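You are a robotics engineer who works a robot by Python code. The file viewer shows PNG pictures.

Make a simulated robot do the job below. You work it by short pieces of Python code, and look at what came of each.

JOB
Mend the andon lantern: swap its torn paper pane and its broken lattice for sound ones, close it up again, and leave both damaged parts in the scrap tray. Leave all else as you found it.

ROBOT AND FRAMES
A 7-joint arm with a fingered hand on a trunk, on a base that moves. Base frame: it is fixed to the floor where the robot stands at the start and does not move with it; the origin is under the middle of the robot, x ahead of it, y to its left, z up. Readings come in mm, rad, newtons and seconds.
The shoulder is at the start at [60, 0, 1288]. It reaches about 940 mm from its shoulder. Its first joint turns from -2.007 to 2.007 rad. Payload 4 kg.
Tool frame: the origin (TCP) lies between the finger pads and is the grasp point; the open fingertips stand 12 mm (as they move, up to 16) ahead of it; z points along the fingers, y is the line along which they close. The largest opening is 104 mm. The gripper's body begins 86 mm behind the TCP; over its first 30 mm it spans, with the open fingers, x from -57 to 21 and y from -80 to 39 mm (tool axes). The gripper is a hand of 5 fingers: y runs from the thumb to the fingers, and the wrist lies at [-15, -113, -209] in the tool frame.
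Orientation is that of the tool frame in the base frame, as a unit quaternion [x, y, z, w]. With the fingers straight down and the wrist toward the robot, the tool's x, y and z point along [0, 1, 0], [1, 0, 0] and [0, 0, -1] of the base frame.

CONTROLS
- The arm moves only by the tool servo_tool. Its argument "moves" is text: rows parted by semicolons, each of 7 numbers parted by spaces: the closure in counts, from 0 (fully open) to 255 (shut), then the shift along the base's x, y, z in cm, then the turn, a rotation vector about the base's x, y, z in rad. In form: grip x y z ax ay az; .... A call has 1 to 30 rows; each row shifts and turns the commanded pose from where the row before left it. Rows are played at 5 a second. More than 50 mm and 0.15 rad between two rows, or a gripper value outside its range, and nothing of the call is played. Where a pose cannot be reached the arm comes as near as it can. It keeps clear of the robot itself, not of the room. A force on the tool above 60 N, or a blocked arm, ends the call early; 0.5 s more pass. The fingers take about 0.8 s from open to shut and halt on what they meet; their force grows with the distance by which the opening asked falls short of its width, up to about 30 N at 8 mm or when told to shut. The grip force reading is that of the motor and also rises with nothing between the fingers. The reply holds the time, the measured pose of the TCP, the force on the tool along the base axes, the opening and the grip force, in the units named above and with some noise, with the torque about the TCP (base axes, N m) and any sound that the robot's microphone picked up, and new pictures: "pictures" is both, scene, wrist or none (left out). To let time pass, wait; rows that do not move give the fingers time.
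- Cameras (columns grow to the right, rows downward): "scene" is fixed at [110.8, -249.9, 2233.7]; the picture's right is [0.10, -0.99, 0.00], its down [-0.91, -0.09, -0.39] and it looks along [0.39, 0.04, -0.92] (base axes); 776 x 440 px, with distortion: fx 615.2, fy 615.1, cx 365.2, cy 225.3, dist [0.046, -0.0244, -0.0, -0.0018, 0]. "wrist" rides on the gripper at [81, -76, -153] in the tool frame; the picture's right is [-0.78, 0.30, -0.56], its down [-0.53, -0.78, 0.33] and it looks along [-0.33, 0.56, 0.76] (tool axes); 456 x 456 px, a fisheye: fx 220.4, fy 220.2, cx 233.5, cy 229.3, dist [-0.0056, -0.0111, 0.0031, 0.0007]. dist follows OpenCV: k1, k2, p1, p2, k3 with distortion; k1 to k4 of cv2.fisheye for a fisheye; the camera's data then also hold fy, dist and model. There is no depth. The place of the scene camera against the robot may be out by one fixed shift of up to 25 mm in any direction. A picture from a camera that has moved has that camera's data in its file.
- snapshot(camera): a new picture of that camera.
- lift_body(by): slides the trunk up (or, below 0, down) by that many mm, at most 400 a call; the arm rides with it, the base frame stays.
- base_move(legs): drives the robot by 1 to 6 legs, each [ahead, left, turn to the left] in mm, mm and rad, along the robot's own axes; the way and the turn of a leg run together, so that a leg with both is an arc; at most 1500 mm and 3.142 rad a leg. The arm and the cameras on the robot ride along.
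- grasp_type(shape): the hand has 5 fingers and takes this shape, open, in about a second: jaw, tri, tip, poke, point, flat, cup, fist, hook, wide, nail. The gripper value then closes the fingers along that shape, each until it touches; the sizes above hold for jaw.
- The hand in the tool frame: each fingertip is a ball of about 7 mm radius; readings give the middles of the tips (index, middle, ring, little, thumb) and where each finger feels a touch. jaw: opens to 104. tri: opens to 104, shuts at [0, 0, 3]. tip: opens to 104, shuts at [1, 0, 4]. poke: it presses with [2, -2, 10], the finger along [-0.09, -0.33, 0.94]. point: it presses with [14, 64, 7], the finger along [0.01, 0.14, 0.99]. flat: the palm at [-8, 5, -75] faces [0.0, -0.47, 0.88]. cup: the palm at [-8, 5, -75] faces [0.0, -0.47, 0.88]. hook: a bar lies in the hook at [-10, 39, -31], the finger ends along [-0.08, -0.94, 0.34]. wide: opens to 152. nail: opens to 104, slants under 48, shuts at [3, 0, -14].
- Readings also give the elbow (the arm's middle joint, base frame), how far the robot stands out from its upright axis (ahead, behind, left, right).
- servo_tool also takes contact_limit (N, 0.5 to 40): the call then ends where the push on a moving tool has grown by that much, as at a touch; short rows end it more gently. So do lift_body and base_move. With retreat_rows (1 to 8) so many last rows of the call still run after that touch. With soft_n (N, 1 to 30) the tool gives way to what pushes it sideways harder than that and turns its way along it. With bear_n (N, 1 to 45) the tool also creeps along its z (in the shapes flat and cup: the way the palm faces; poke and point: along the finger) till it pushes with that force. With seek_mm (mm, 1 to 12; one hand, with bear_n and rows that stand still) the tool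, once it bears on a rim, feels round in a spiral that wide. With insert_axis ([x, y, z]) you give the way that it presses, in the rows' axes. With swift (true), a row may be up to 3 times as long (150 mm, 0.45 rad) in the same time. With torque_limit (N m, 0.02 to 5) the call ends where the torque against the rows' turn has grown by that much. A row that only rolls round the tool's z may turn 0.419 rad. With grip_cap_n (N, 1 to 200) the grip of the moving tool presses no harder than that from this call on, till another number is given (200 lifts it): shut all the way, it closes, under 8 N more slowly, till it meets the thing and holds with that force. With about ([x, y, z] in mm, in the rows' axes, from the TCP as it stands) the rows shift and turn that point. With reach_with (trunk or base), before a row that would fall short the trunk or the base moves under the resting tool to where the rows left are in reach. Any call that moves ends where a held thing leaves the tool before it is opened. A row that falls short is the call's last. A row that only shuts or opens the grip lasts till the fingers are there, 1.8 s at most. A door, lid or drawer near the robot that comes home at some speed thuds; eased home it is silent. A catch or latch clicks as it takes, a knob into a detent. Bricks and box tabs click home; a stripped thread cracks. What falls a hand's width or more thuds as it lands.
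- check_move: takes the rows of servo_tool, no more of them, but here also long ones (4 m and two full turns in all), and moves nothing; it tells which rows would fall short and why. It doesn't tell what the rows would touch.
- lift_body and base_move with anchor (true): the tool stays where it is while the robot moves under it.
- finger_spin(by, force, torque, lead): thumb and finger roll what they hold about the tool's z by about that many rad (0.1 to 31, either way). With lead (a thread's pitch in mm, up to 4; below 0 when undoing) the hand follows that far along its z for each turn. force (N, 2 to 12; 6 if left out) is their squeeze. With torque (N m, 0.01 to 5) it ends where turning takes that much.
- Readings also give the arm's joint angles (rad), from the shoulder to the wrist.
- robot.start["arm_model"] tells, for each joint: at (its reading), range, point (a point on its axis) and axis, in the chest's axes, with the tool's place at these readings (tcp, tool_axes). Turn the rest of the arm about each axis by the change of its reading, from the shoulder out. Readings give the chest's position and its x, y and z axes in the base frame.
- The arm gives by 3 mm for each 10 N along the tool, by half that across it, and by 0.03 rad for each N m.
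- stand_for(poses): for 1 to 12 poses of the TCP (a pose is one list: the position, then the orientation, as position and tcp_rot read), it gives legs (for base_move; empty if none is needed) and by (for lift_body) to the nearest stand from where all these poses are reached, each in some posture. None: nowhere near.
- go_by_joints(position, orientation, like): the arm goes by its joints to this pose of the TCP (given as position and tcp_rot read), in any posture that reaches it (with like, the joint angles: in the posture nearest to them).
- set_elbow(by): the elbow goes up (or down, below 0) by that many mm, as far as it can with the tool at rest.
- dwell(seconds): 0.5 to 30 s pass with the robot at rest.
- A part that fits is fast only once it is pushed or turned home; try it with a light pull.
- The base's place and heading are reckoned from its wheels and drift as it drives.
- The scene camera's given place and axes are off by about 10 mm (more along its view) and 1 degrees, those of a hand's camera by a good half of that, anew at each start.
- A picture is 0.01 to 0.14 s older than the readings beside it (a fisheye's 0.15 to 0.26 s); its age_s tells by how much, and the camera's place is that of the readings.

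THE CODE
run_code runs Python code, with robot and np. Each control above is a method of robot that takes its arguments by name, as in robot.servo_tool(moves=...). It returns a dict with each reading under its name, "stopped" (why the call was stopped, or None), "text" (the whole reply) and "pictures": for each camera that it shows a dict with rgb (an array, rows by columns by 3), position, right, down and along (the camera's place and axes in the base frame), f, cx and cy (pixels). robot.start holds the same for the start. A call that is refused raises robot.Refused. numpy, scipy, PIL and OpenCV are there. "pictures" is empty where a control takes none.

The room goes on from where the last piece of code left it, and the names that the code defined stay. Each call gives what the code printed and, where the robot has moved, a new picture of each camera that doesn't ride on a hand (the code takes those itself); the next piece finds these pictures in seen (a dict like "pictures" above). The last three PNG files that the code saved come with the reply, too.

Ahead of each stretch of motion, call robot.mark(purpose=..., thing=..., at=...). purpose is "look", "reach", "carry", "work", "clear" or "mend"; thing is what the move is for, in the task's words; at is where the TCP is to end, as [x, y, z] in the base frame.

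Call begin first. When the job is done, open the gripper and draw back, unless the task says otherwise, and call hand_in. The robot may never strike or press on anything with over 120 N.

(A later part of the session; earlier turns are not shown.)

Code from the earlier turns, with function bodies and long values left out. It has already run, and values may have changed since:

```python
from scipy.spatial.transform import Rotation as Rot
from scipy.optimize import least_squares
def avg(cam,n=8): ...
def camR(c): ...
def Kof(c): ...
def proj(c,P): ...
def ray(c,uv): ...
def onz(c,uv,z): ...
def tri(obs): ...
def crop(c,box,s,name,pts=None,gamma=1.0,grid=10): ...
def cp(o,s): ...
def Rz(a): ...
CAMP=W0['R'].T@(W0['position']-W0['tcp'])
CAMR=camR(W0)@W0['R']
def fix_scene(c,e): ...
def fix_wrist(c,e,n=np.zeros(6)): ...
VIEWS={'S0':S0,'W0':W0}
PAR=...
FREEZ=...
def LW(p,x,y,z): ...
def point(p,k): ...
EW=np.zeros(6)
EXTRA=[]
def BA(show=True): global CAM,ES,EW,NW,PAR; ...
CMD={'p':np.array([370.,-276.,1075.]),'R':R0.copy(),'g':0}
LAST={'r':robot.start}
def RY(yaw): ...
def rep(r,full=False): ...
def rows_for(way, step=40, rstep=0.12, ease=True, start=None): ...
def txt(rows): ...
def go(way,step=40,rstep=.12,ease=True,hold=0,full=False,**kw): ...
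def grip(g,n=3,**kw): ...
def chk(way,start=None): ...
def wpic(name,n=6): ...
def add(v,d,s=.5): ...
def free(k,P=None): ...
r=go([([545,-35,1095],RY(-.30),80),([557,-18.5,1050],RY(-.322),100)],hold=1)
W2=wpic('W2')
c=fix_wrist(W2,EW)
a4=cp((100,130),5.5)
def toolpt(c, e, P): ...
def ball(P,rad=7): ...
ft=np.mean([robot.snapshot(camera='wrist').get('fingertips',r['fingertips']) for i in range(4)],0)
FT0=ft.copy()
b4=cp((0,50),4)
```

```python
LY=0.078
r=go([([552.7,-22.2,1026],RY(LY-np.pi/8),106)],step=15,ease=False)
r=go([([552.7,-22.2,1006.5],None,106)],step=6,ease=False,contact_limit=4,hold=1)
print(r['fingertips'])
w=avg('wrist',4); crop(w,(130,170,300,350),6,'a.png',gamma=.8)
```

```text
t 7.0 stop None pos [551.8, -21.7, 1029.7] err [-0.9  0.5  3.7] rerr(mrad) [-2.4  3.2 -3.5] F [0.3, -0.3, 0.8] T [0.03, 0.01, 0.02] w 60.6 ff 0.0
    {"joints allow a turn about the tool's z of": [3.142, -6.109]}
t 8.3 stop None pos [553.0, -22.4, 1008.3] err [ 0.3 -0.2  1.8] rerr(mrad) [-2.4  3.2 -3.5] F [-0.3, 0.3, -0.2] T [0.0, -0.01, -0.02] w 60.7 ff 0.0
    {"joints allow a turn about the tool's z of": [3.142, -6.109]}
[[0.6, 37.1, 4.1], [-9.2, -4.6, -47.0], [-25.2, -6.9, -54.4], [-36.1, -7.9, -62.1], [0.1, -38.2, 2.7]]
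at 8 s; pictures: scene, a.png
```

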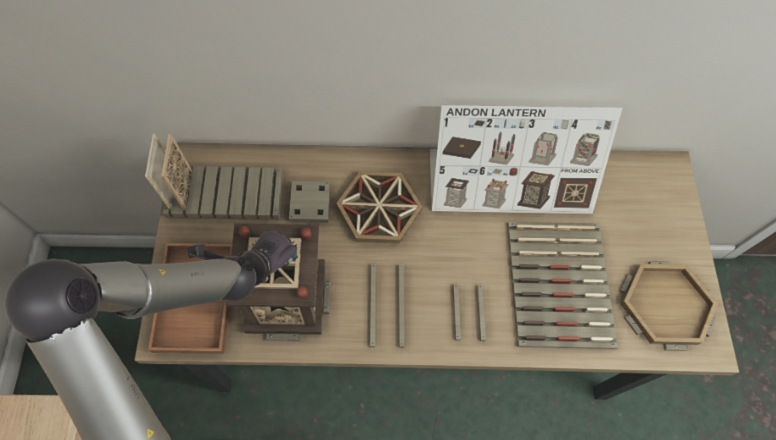

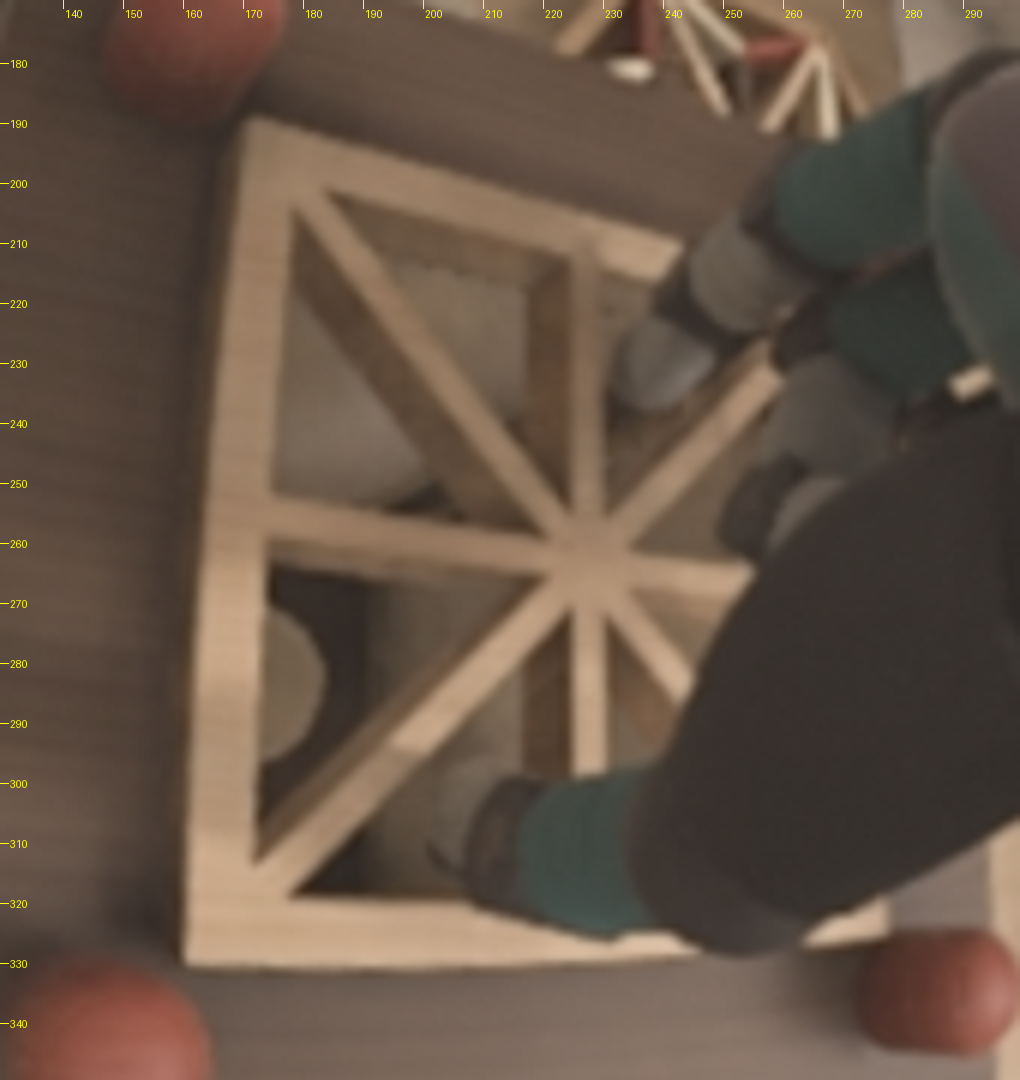

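```python
VIEWS['W3']=w; a5=cp((130,170),6)
add('W3',dict(latFL=a5(247,115),latNL=a5(185,963),latC=a5(587,561),capNR=a5(942,991)))
BA(False); print({k:round(PAR[k],3) for k in ['cx','cy','yaw','zl','zt','zc','hc']},EW[:3])
r=grip(255,n=1,grip_cap_n=8); print(r['text'])
w=avg('wrist',4); crop(w,(130,170,300,350),6,'a.png',gamma=.8)
```

```text
{'cx': np.float64(552.527), 'cy': np.float64(-21.411), 'yaw': np.float64(0.079), 'zl': np.float64(1008.111), 'zt': np.float64(998.95), 'zc': np.float64(1010.072), 'hc': np.float64(66.351)} [-5.8 -2.8  0.7]
t 10.2 stop None pos [553.1, -22.4, 1008.6] err [ 0.4 -0.2  2.1] rerr(mrad) [-2.4  3.2 -3.5] F [1.0, -1.0, 0.9] T [0.01, -0.03, 0.02] w 21.8 ff 0.0
    {'mean force': [0.14, -0.22, 0.15], 'touch': [[-0.6, 17.3, 5.2], None, None, None, [-0.3, -21.9, 3.6]], "joints allow a turn about the tool's z of": [3.142, -6.109]}
   tips [[0.0, 18.5, 4.9], [-9.2, -4.6, -47.0], [-25.2, -6.9, -54.4], [-36.1, -7.9, -62.1], [-0.4, -25.2, 3.2]]
time_s: 10.2
position: [553.1, -22.4, 1008.6]
tcp_rot: [0.81, 0.586, -0.002, 0.0]
ft_force: [1.0, -1.0, 0.9]
mean force: [0.14, -0.22, 0.15]
wrist_torque: [0.01, -0.03, 0.02]
grip_width: 21.8
finger_force: 0.0
shape: tip
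fingertips: [[0.0, 18.5, 4.9], [-9.2, -4.6, -47.0], [-25.2, -6.9, -54.4], [-36.1, -7.9, -62.1], [-0.4, -25.2, 3.2]]
touch: [[-0.6, 17.3, 5.2], -, -, -, [-0.3, -21.9, 3.6]]
joint angles: [-0.506, 0.881, -0.616, 1.977, -0.618, -0.251, 1.187]
elbow: [295.6, 128.2, 1509.2]
joints allow a turn about the tool's z of: [3.142, -6.109]
trunk travel left (down, up): [-868.0, 122.0]
robot x, y, heading: [3.1, 2.6, 0.004]
stands out: [597.0, 276.0, 276.0, 276.0]
chest position: [1.6, 1.5, 1287.5]
chest axes: [[1.0, 0.0, -0.0016], [0.0, 1.0, -0.001], [0.0016, 0.001, 1.0]]
at 10 s; pictures: scene, a.png
```

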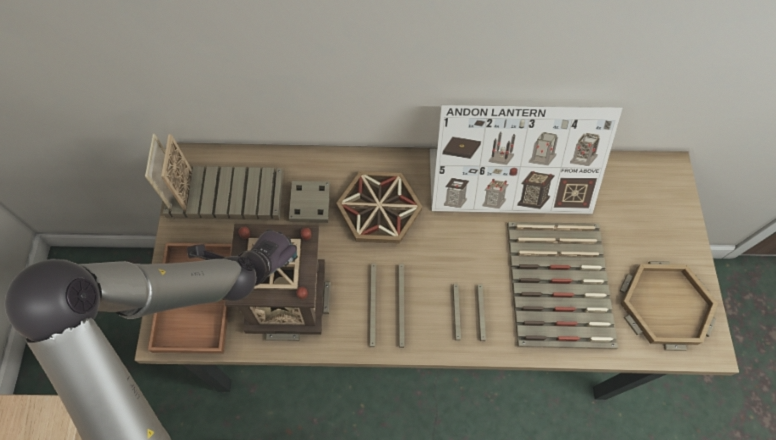

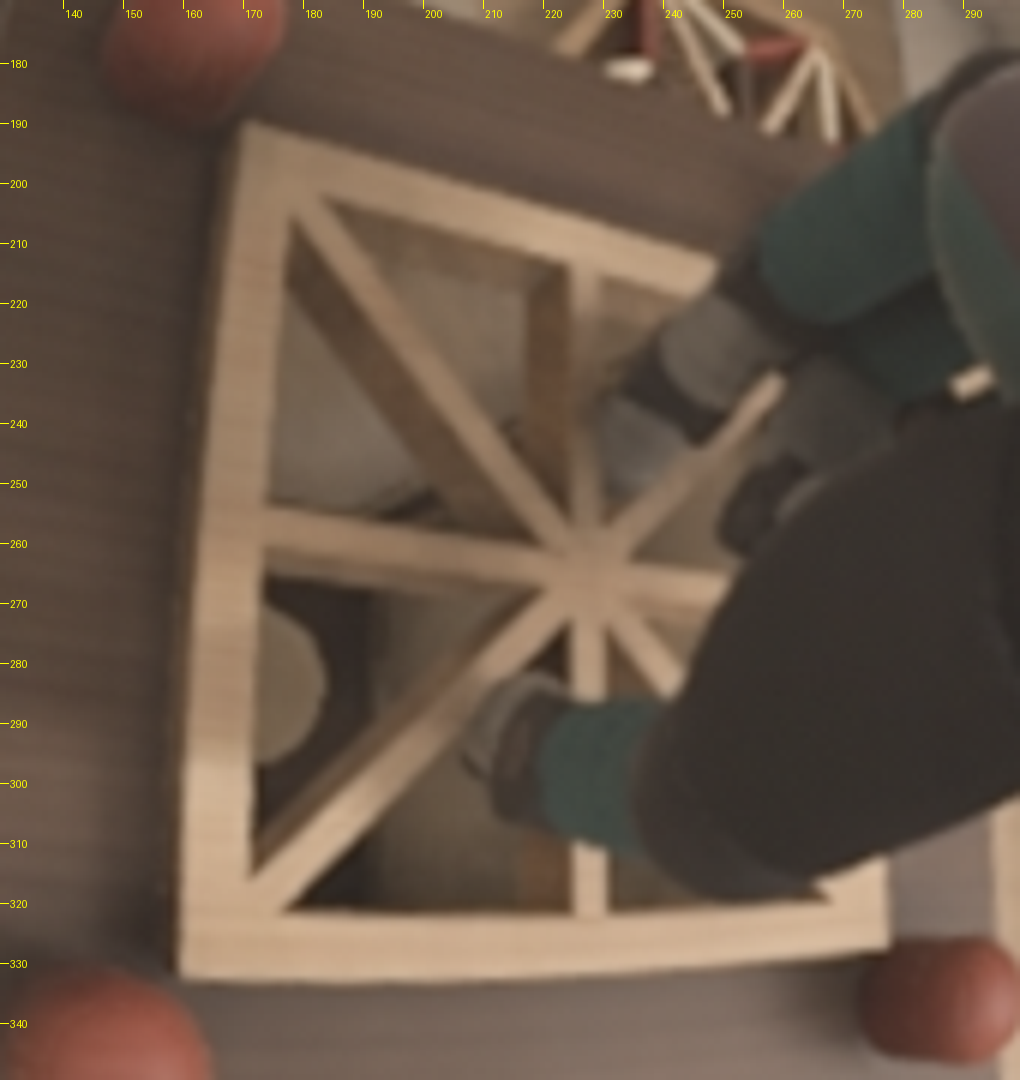

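```python
LAT_PICK=dict(p=CMD['p'].copy(),R=CMD['R'].copy(),meas=np.array(LAST['r']['position']))
robot.mark(purpose='carry',thing='top lattice to its two short rest bars',at=[560,-473,782])
r=go([(CMD['p']+[0,0,12],None,255),(CMD['p']+[0,0,45],None,255)],step=9,ease=True,hold=1)
print(r['fingertips'])
w=avg('wrist',4); crop(w,(90,150,320,390),5,'a.png',gamma=.8); W4=w
```

```text
t 12.4 stop None pos [553.6, -21.6, 1053.5] err [0.9 0.6 2. ] rerr(mrad) [-2.4  3.2 -3.5] F [-0.1, -0.1, 0.0] T [-0.02, 0.05, -0.03] w 0.0 ff 7.9
    {'touch': [[0.2, 10.7, 8.0], None, None, None, [-1.3, -17.4, 6.9]], "joints allow a turn about the tool's z of": [3.142, -6.109]}
[[1.3, 10.0, 6.5], [-8.8, -2.7, -54.1], [-24.4, -6.7, -61.9], [-36.2, -6.9, -68.0], [-0.6, -17.0, 5.3]]
at 12 s; pictures: scene, a.png
```

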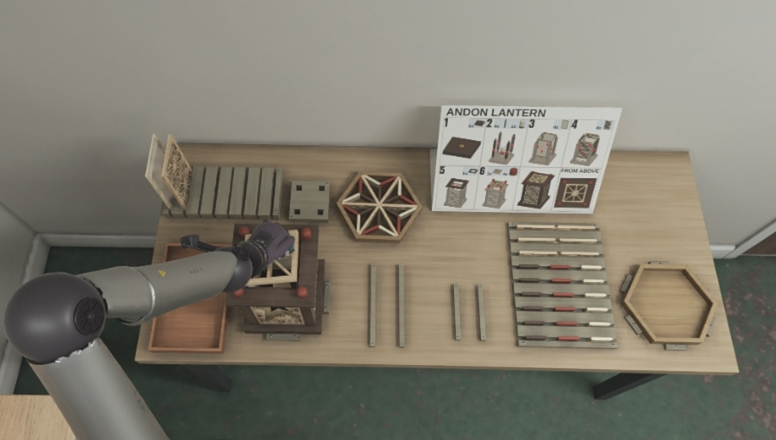

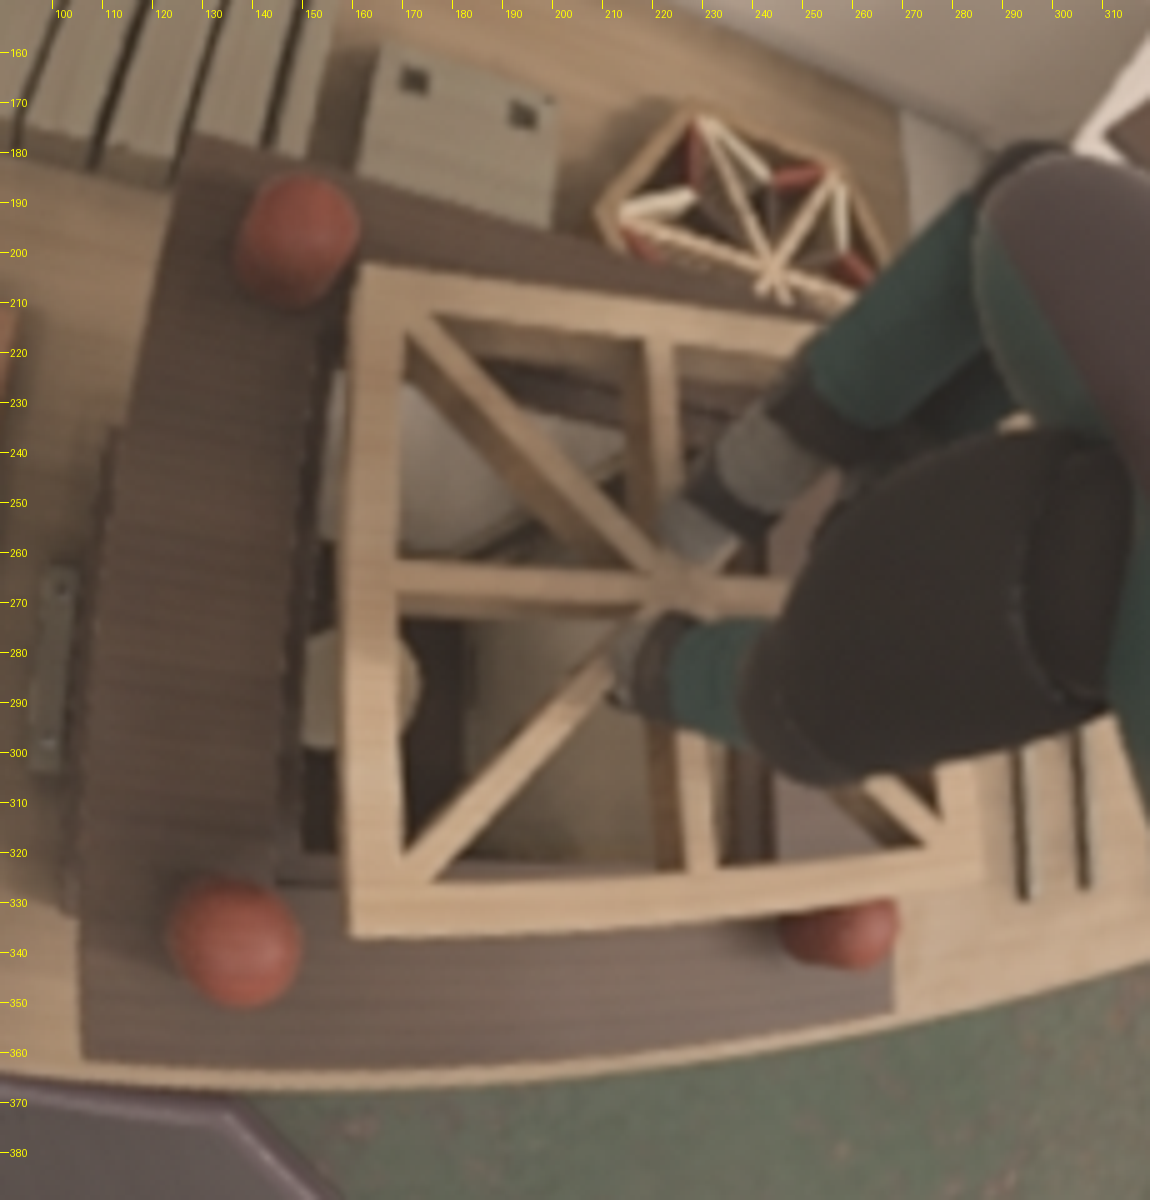

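```python
def pnp(cam,Pm,uv,p0,R0_,w=None):
    Pm=np.array(Pm,float);uv=np.array(uv,float)
    f=lambda x:(proj(cam,Pm@(Rot.from_rotvec(x[3:]).as_matrix()@R0_).T+x[:3])-uv).ravel()
    s=least_squares(f,np.r_[p0,0,0,0],x_scale='jac')
    return s.x[:3],s.x[3:],s.fun
a6=cp((90,150),5)
h=55.8;hi=47.5
p,rv,res=pnp(fix_wrist(W4,EW),[[h,h,0],[-h,h,0],[-h,-h,0],[0,0,0],[-hi,0,0],[hi,0,0],[0,hi,0]],[a6(355,261),a6(350,938),a6(987,877),a6(672,590),a6(703,873),a6(659,339),a6(400,577)],[552,-21,1053],Rz(LY))
print(p,np.degrees(rv),res)
r=robot.dwell(seconds=0.5); rep(r); print(r['fingertips'])
w=avg('wrist',4); crop(w,(170,210,290,320),10,'a.png',gamma=.7)
```

```text
[ 550.3  -20.1 1050.6] [-10.3   3.    2.8] [ 0.5  0.3  0.3  0.4 -0.2  0.4  1.  -0.3 -0.2 -0.6 -0.4 -0.1 -1.  -0. ]
t 12.9 stop None pos [553.7, -21.6, 1053.5] err [1.  0.6 2. ] rerr(mrad) [-2.4  3.2 -3.5] F [-0.2, 0.1, -0.6] T [-0.03, 0.0, -0.01] w 0.0 ff 7.7
    {'mean force': [0.15, 0.43, -0.57], 'touch': [[0.1, 10.7, 7.9], None, None, None, [-1.3, -17.1, 6.8]]}
[[1.3, 10.0, 6.5], [-9.5, -3.1, -56.9], [-24.9, -6.3, -65.3], [-35.5, -7.1, -69.8], [-0.6, -17.0, 5.3]]
at 13 s; pictures: scene, a.png
```

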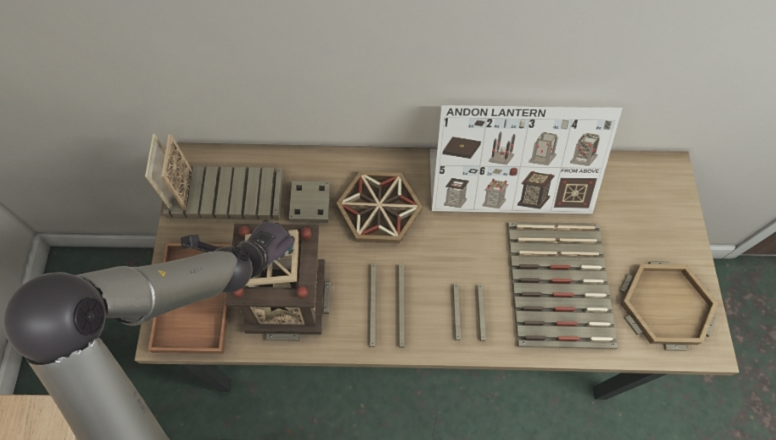

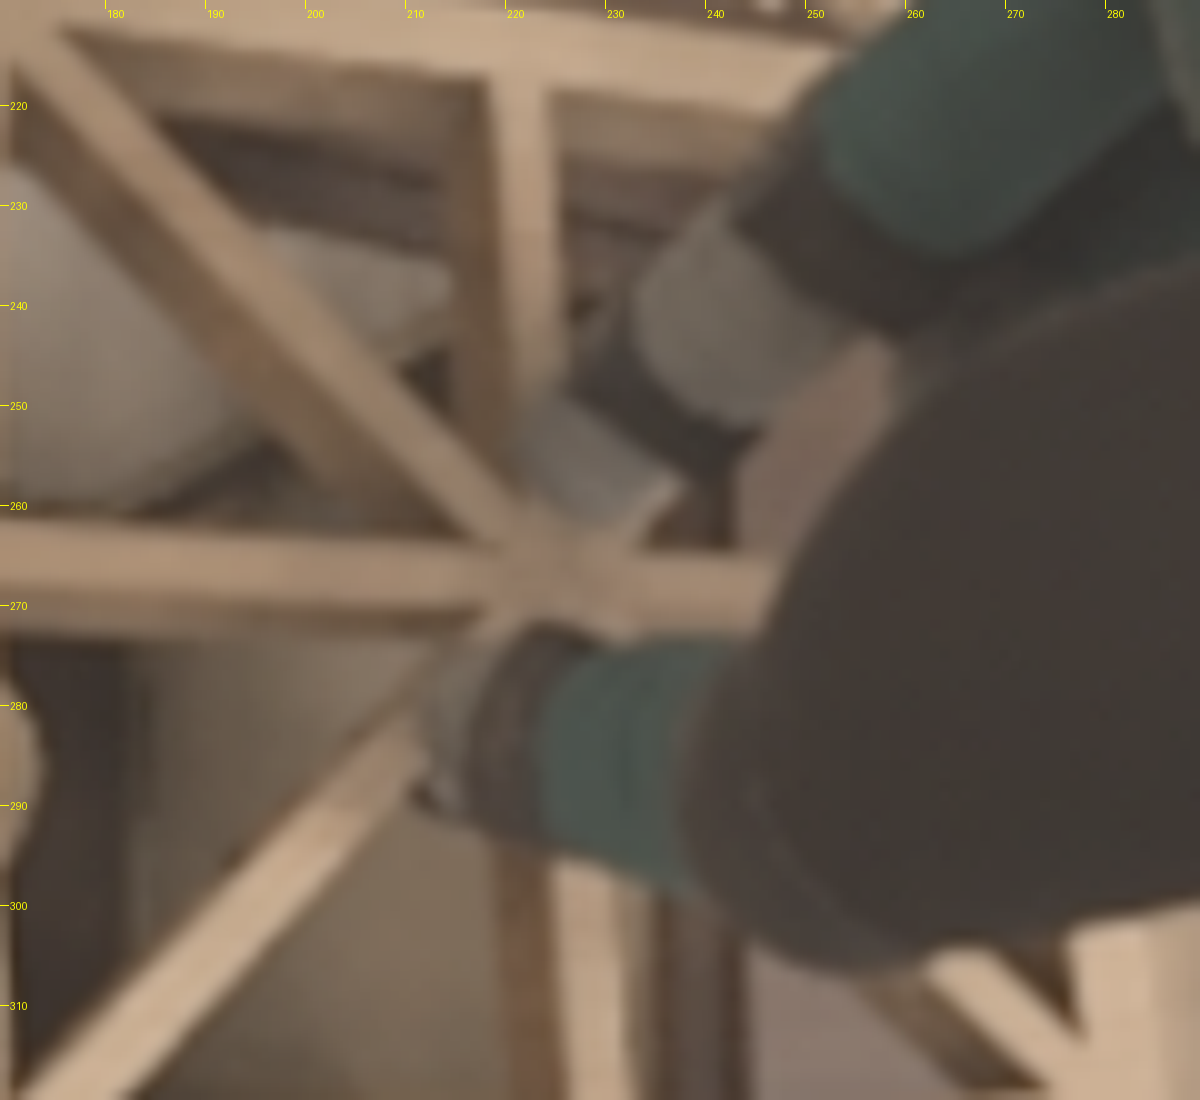

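```python
Rl=Rot.from_rotvec(-rv).as_matrix()@CMD['R']
way=[([555,-110,1062],None,255),([558,-230,1035],Rot.from_rotvec(-rv*.5).as_matrix()@CMD['R'],255),([562,-420,900],Rl,255),([563,-474,820],Rl,255)]
chk(way)
r=go(way,step=40,hold=1); print(r['fingertips'],r['elbow'],r['joint angles'])
W5=avg('wrist',6); crop(W5,(0,0,456,456),2.5,'a.png',grid=50)
```

```text
every row is in reach
fingertips at the last pose, as now bent (base frame): [[573.0, -476.0, 816.0], [554.0, -492.0, 877.0], [545.0, -507.0, 882.0], [540.0, -517.0, 884.0], [547.0, -468.0, 817.0]]
t 17.4 stop None pos [561.4, -474.3, 822.6] err [-1.6 -0.3  2.6] rerr(mrad) [-1.1 -0.3 -3.5] F [0.2, -0.6, -0.3] T [-0.02, -0.01, -0.01] w 0.0 ff 7.8
    {'touch': [[-0.9, 11.0, 9.1], None, None, None, [-0.8, -16.6, 5.8]], "joints allow a turn about the tool's z of": [0.698, -0.349]}
[[0.9, 8.9, 6.1], [-8.7, -2.1, -58.4], [-25.0, -3.7, -65.2], [-36.7, -5.9, -70.9], [-0.3, -15.8, 4.6]] [310.1, -241.5, 1245.9] [0.768, 1.688, -0.431, 0.628, -1.682, -0.7, 1.831]
at 17 s; pictures: scene, a.png
```

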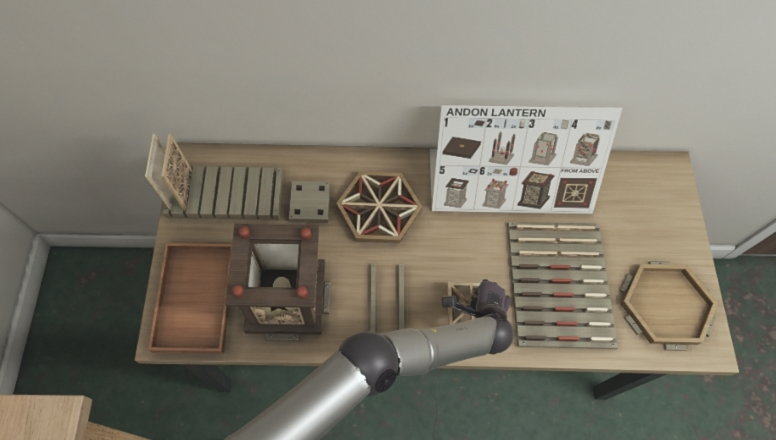

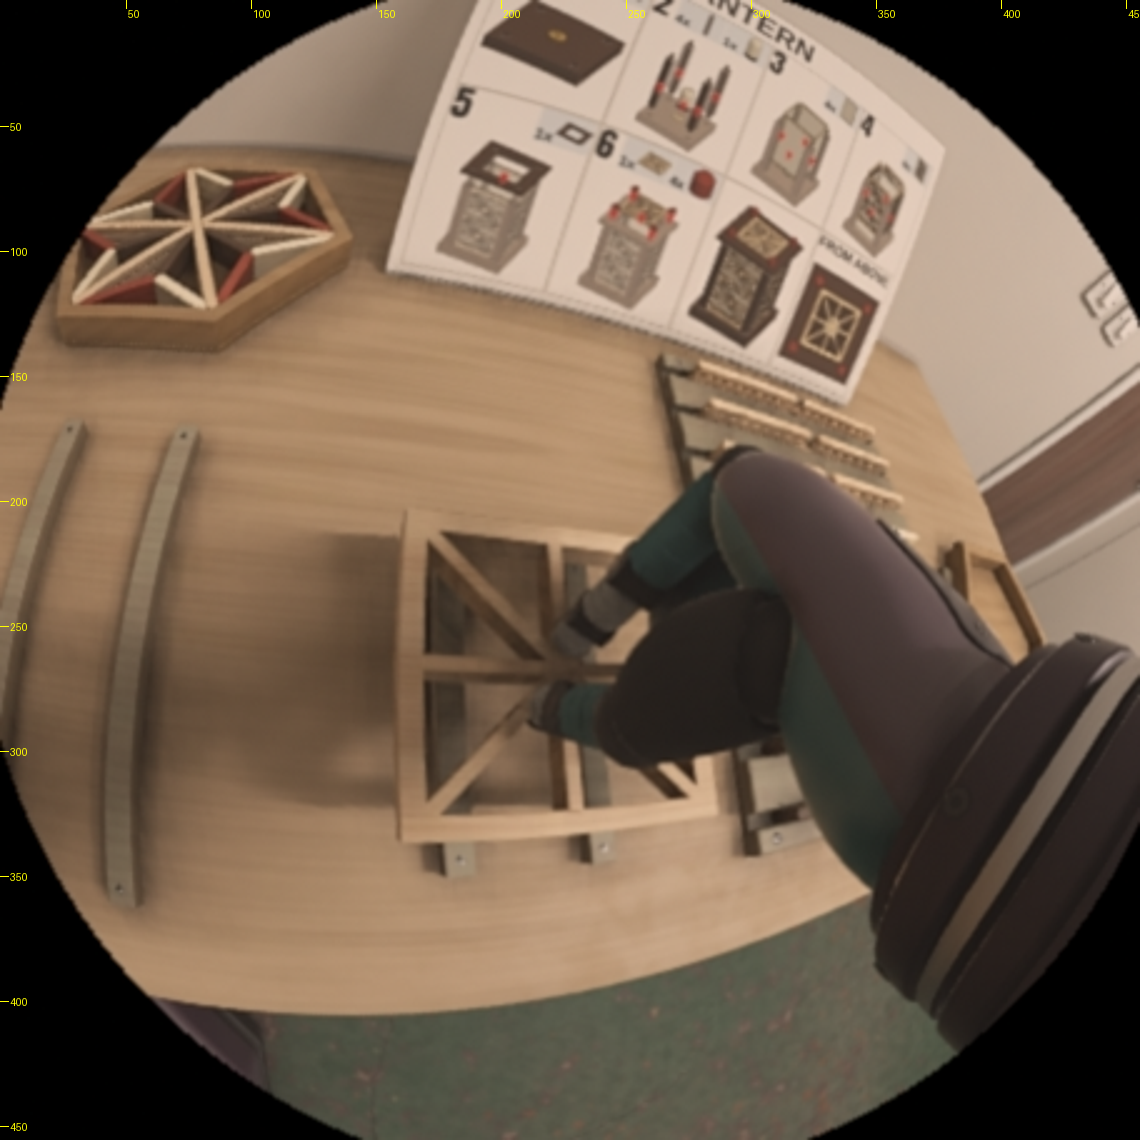

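```python
VIEWS['W5']=W5
crop(W5,(150,190,300,360),7,'a.png',gamma=.8)
crop(W5,(0,60,150,370),4,'b.png',gamma=.8)
S1=avg('scene',8); crop(S1,(215,210,345,350),9,'c.png',gamma=.7)
chk([([563,-474,780],None,255)])
print(LAST['r']['trunk travel left (down, up)'])
```

```text
every row is in reach
fingertips at the last pose, as now bent (base frame): [[572.0, -475.0, 777.0], [554.0, -492.0, 838.0], [546.0, -507.0, 843.0], [540.0, -518.0, 844.0], [547.0, -468.0, 777.0]]
[-868.0, 122.0]
at 17 s; pictures: scene, a.png, b.png, c.png
```

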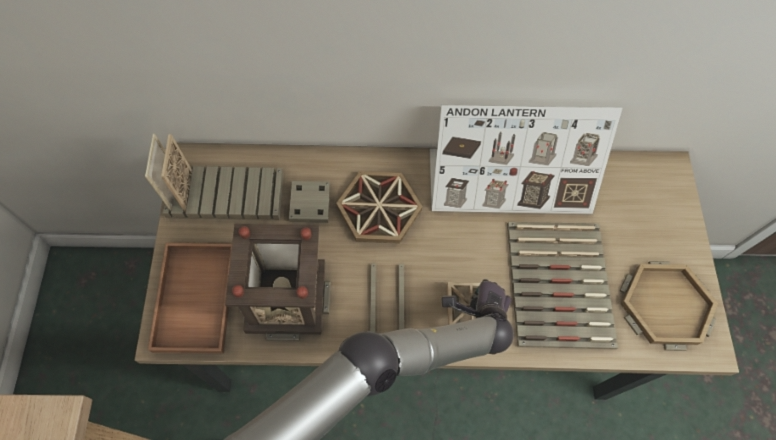

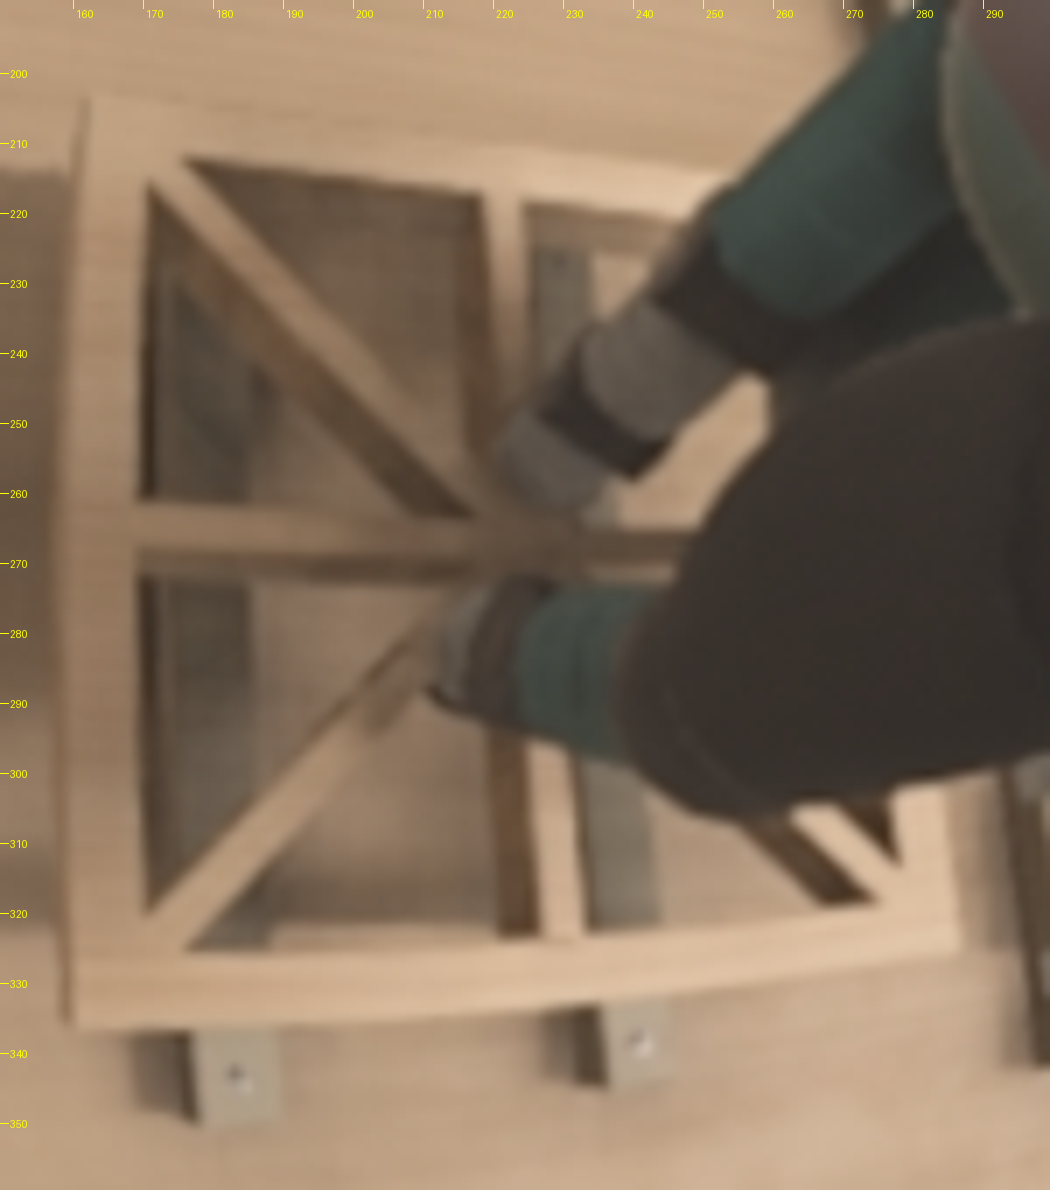

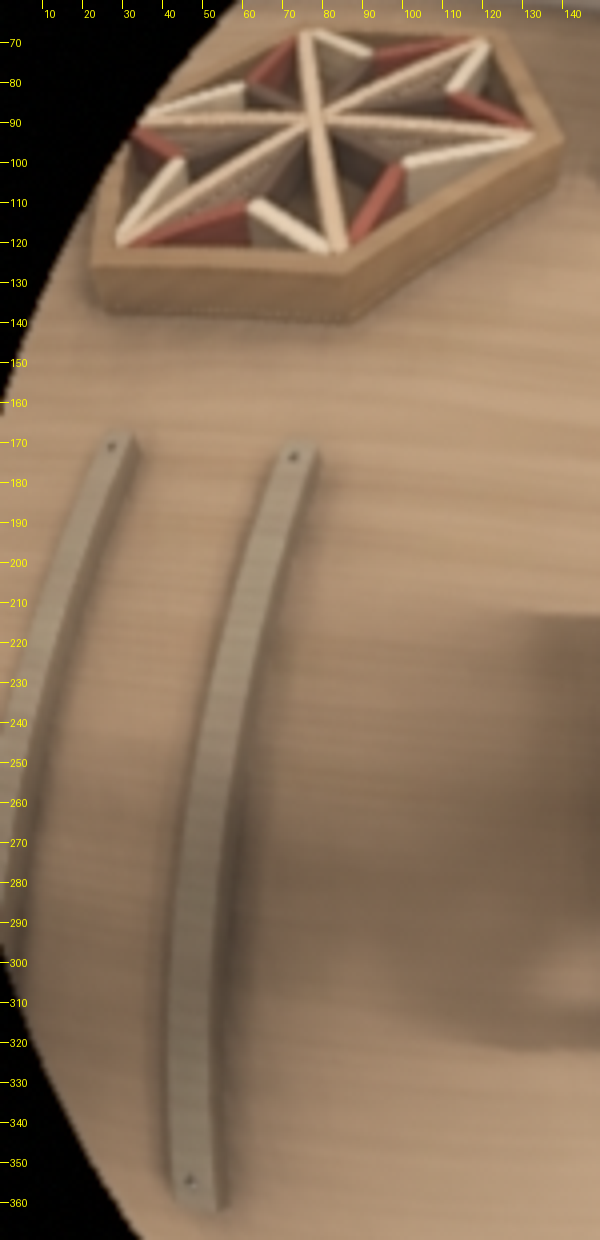

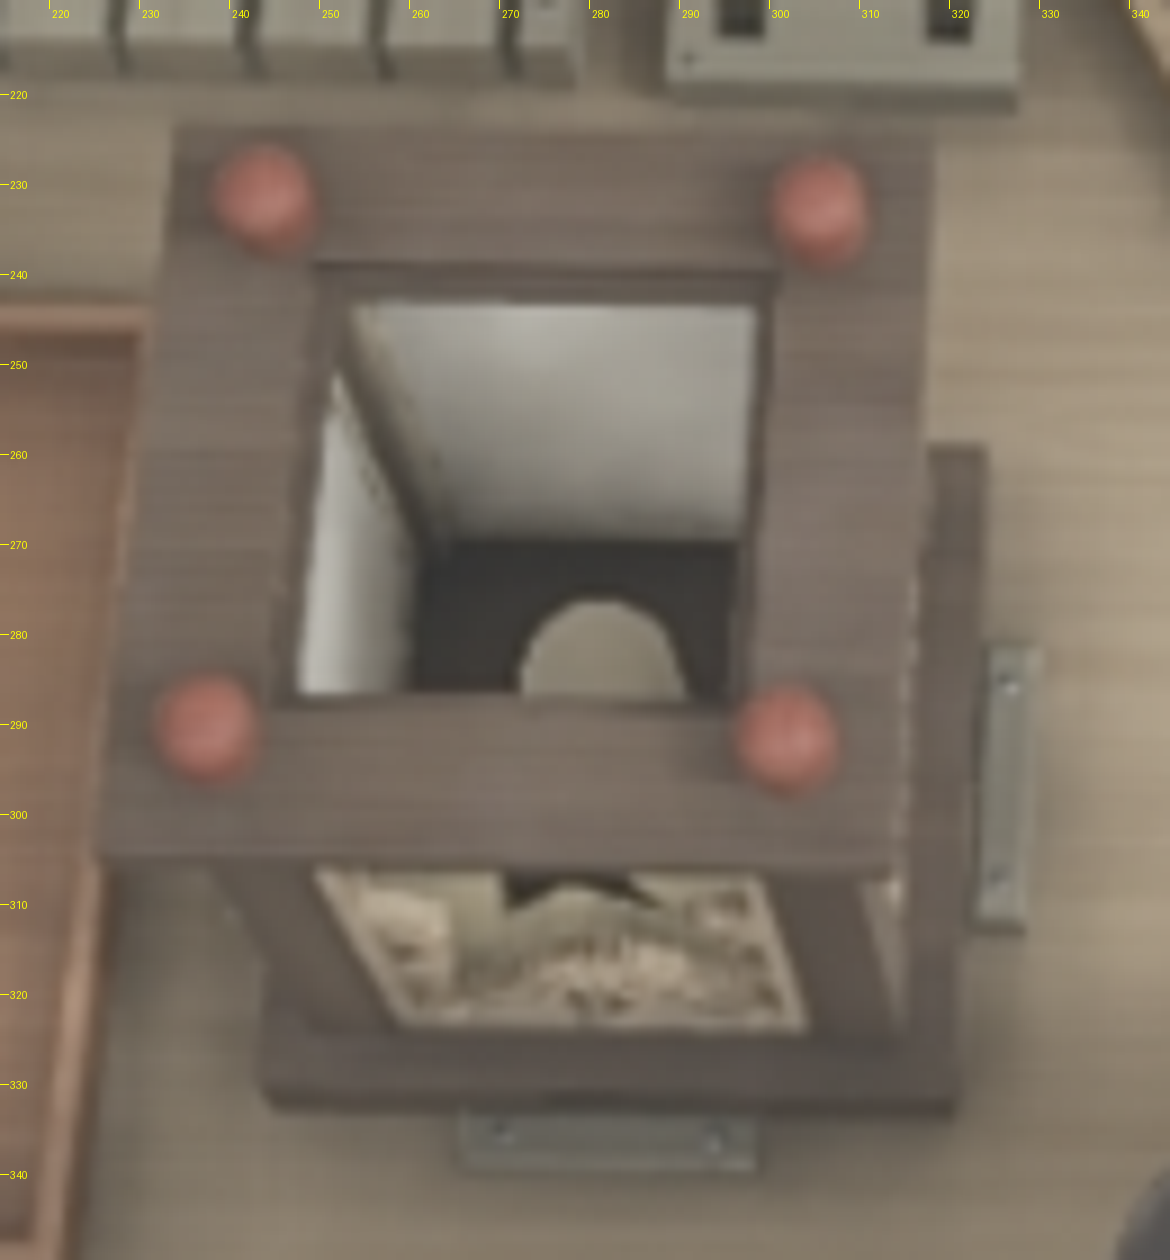

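```python
a7=cp((150,190),7); b7=cp((0,60),4)
FREEZ['L2n']='zbar'; PAR['L2nx'],PAR['L2ny']=463,-315
add('W5',dict(S1n=a7(237,1077),S2n=a7(640,1043),S2f=a7(560,259),L1f=b7(111,446),L2f=b7(293,457),L2n=b7(190,1181),hexC=b7(315,119)))
BA(False)
def show(*ks): print({k:round(float(PAR[k]),3) for k in ks},'EW',EW[:3],np.degrees(EW[3:]))
show('cx','cy','yaw','zl','zt','zc','hc','zb0','zbar')
SB=np.mean([point(PAR,k) for k in['S1n','S1f','S2n','S2f']],0); LB=np.mean([point(PAR,k) for k in['L1n','L1f','L2n','L2f']],0); print(SB,LB,[point(PAR,k) for k in['L1n','L1f','L2n','L2f']])
p,rv2,res=pnp(CAM['W5'],[[-h,h,0],[-h,-h,0],[-hi,0,0],[hi,0,0],[0,hi,0],[h,h,0]],[a7(76,1030),a7(961,948),a7(564,936),a7(502,198),a7(138,523),a7(92,95)],[560,-473,820],Rz(LY))
print(p,np.degrees(rv2),res)
```

```text
{'cx': 552.505, 'cy': -21.546, 'yaw': 0.079, 'zl': 1008.141, 'zt': 998.98, 'zc': 1010.103, 'hc': 66.268, 'zb0': 767.059, 'zbar': 774.149} EW [-6.  -2.7  1. ] [ 0.1 -0.5 -0.2]
[ 557.9 -471.9  774.1] [ 556.9 -271.6  774.1] [array([ 456.1, -244.9,  774.1]), array([ 651.8, -229.1,  774.1]), array([ 462.1, -313.5,  774.1]), array([ 657.3, -298.7,  774.1])]
[ 559.6 -472.3  819.4] [-0.   0.7 -0.5] [ 0.  -0.3  0.1  0.3  0.1 -0.2  0.1  0.2  0.2  0.4 -0.4 -0.3]
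at 17 s; pictures: none, as the robot has not moved
```

```python
r=go([([561.5,-473.6,797],None,255)],step=12,ease=False)
r=go([([561.5,-473.6,782],None,255)],step=3,ease=False,contact_limit=2.0)
print(r['text'])
w=avg('wrist',4); crop(w,(150,190,300,360),6,'a.png',gamma=.8)
```

```text
t 18.3 stop None pos [559.8, -472.8, 799.7] err [-1.7  0.8  2.7] rerr(mrad) [-1.1 -0.3 -3.5] F [0.6, 0.1, -0.2] T [0.0, 0.01, -0.05] w 0.0 ff 7.8
    {'touch': [[-0.7, 11.1, 8.9], None, None, None, [-0.6, -17.5, 6.0]], "joints allow a turn about the tool's z of": [0.698, -0.175]}
t 20.0 stop stopped in row 5: the force on the tool changed by as much as was asked; the commanded pose now lies on the row's line, as far along as the tool got pos [560.6, -473.7, 788.1] err [-0.9 -0.1  6.1] rerr(mrad) [ 1.8 -0.9 -2.3] F [-0.1, 0.2, 2.8] T [-0.04, -0.06, -0.01] w 0.0 ff 8.0
    {'touch': [[-1.1, 10.5, 9.0], None, None, None, [-1.3, -16.9, 6.1]], "joints allow a turn about the tool's z of": [0.698, -0.175], 'stopped in row 5': "the force on the tool changed by as much as was asked; the commanded pose now lies on the row's line, as far along as the tool got"}
time_s: 20.0
position: [560.6, -473.7, 788.1]
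tcp_rot: [0.82, 0.564, 0.075, -0.058]
ft_force: [-0.1, 0.2, 2.8]
wrist_torque: [-0.04, -0.06, -0.01]
grip_width: 0.0
finger_force: 8.0
shape: tip
fingertips: [[0.8, 9.4, 4.9], [-8.7, -2.1, -58.4], [-25.0, -3.7, -65.2], [-36.7, -5.9, -70.9], [-0.9, -17.1, 4.9]]
touch: [[-1.1, 10.5, 9.0], -, -, -, [-1.3, -16.9, 6.1]]
joint angles: [0.792, 1.798, -0.45, 0.494, -1.686, -0.689, 1.871]
elbow: [300.5, -241.1, 1210.7]
joints allow a turn about the tool's z of: [0.698, -0.175]
trunk travel left (down, up): [-868.0, 122.0]
robot x, y, heading: [3.1, 2.6, 0.004]
stands out: [600.0, 276.0, 276.0, 554.0]
chest position: [1.0, -0.5, 1287.7]
chest axes: [[1.0, 0.0001, -0.0015], [-0.0001, 1.0, 0.001], [0.0015, -0.001, 1.0]]
stopped in row 5: the force on the tool changed by as much as was asked; the commanded pose now lies on the row's line, as far along as the tool got
time_s: 20.0
position: [560.6, -473.7, 788.1]
tcp_rot: [0.82, 0.564, 0.075, -0.058]
ft_force: [-0.1, 0.2, 2.8]
wrist_torque: [-0.04, -0.06, -0.01]
grip_width: 0.0
finger_force: 8.0
shape: tip
fingertips: [[0.8, 9.4, 4.9], [-8.7, -2.1, -58.4], [-25.0, -3.7, -65.2], [-36.7, -5.9, -70.9], [-0.9, -17.1, 4.9]]
touch: [[-1.1, 10.5, 9.0], -, -, -, [-1.3, -16.9, 6.1]]
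joint angles: [0.792, 1.798, -0.45, 0.494, -1.686, -0.689, 1.871]
elbow: [300.5, -241.1, 1210.7]
joints allow a turn about the tool's z of: [0.698, -0.175]
trunk travel left (down, up): [-868.0, 122.0]
robot x, y, heading: [3.1, 2.6, 0.004]
stands out: [600.0, 276.0, 276.0, 554.0]
chest position: [1.0, -0.5, 1287.7]
chest axes: [[1.0, 0.0001, -0.0015], [-0.0001, 1.0, 0.001], [0.0015, -0.001, 1.0]]
stopped in row 5: the force on the tool changed by as much as was asked; the commanded pose now lies on the row's line, as far along as the tool got
at 20 s; pictures: scene, a.png
```

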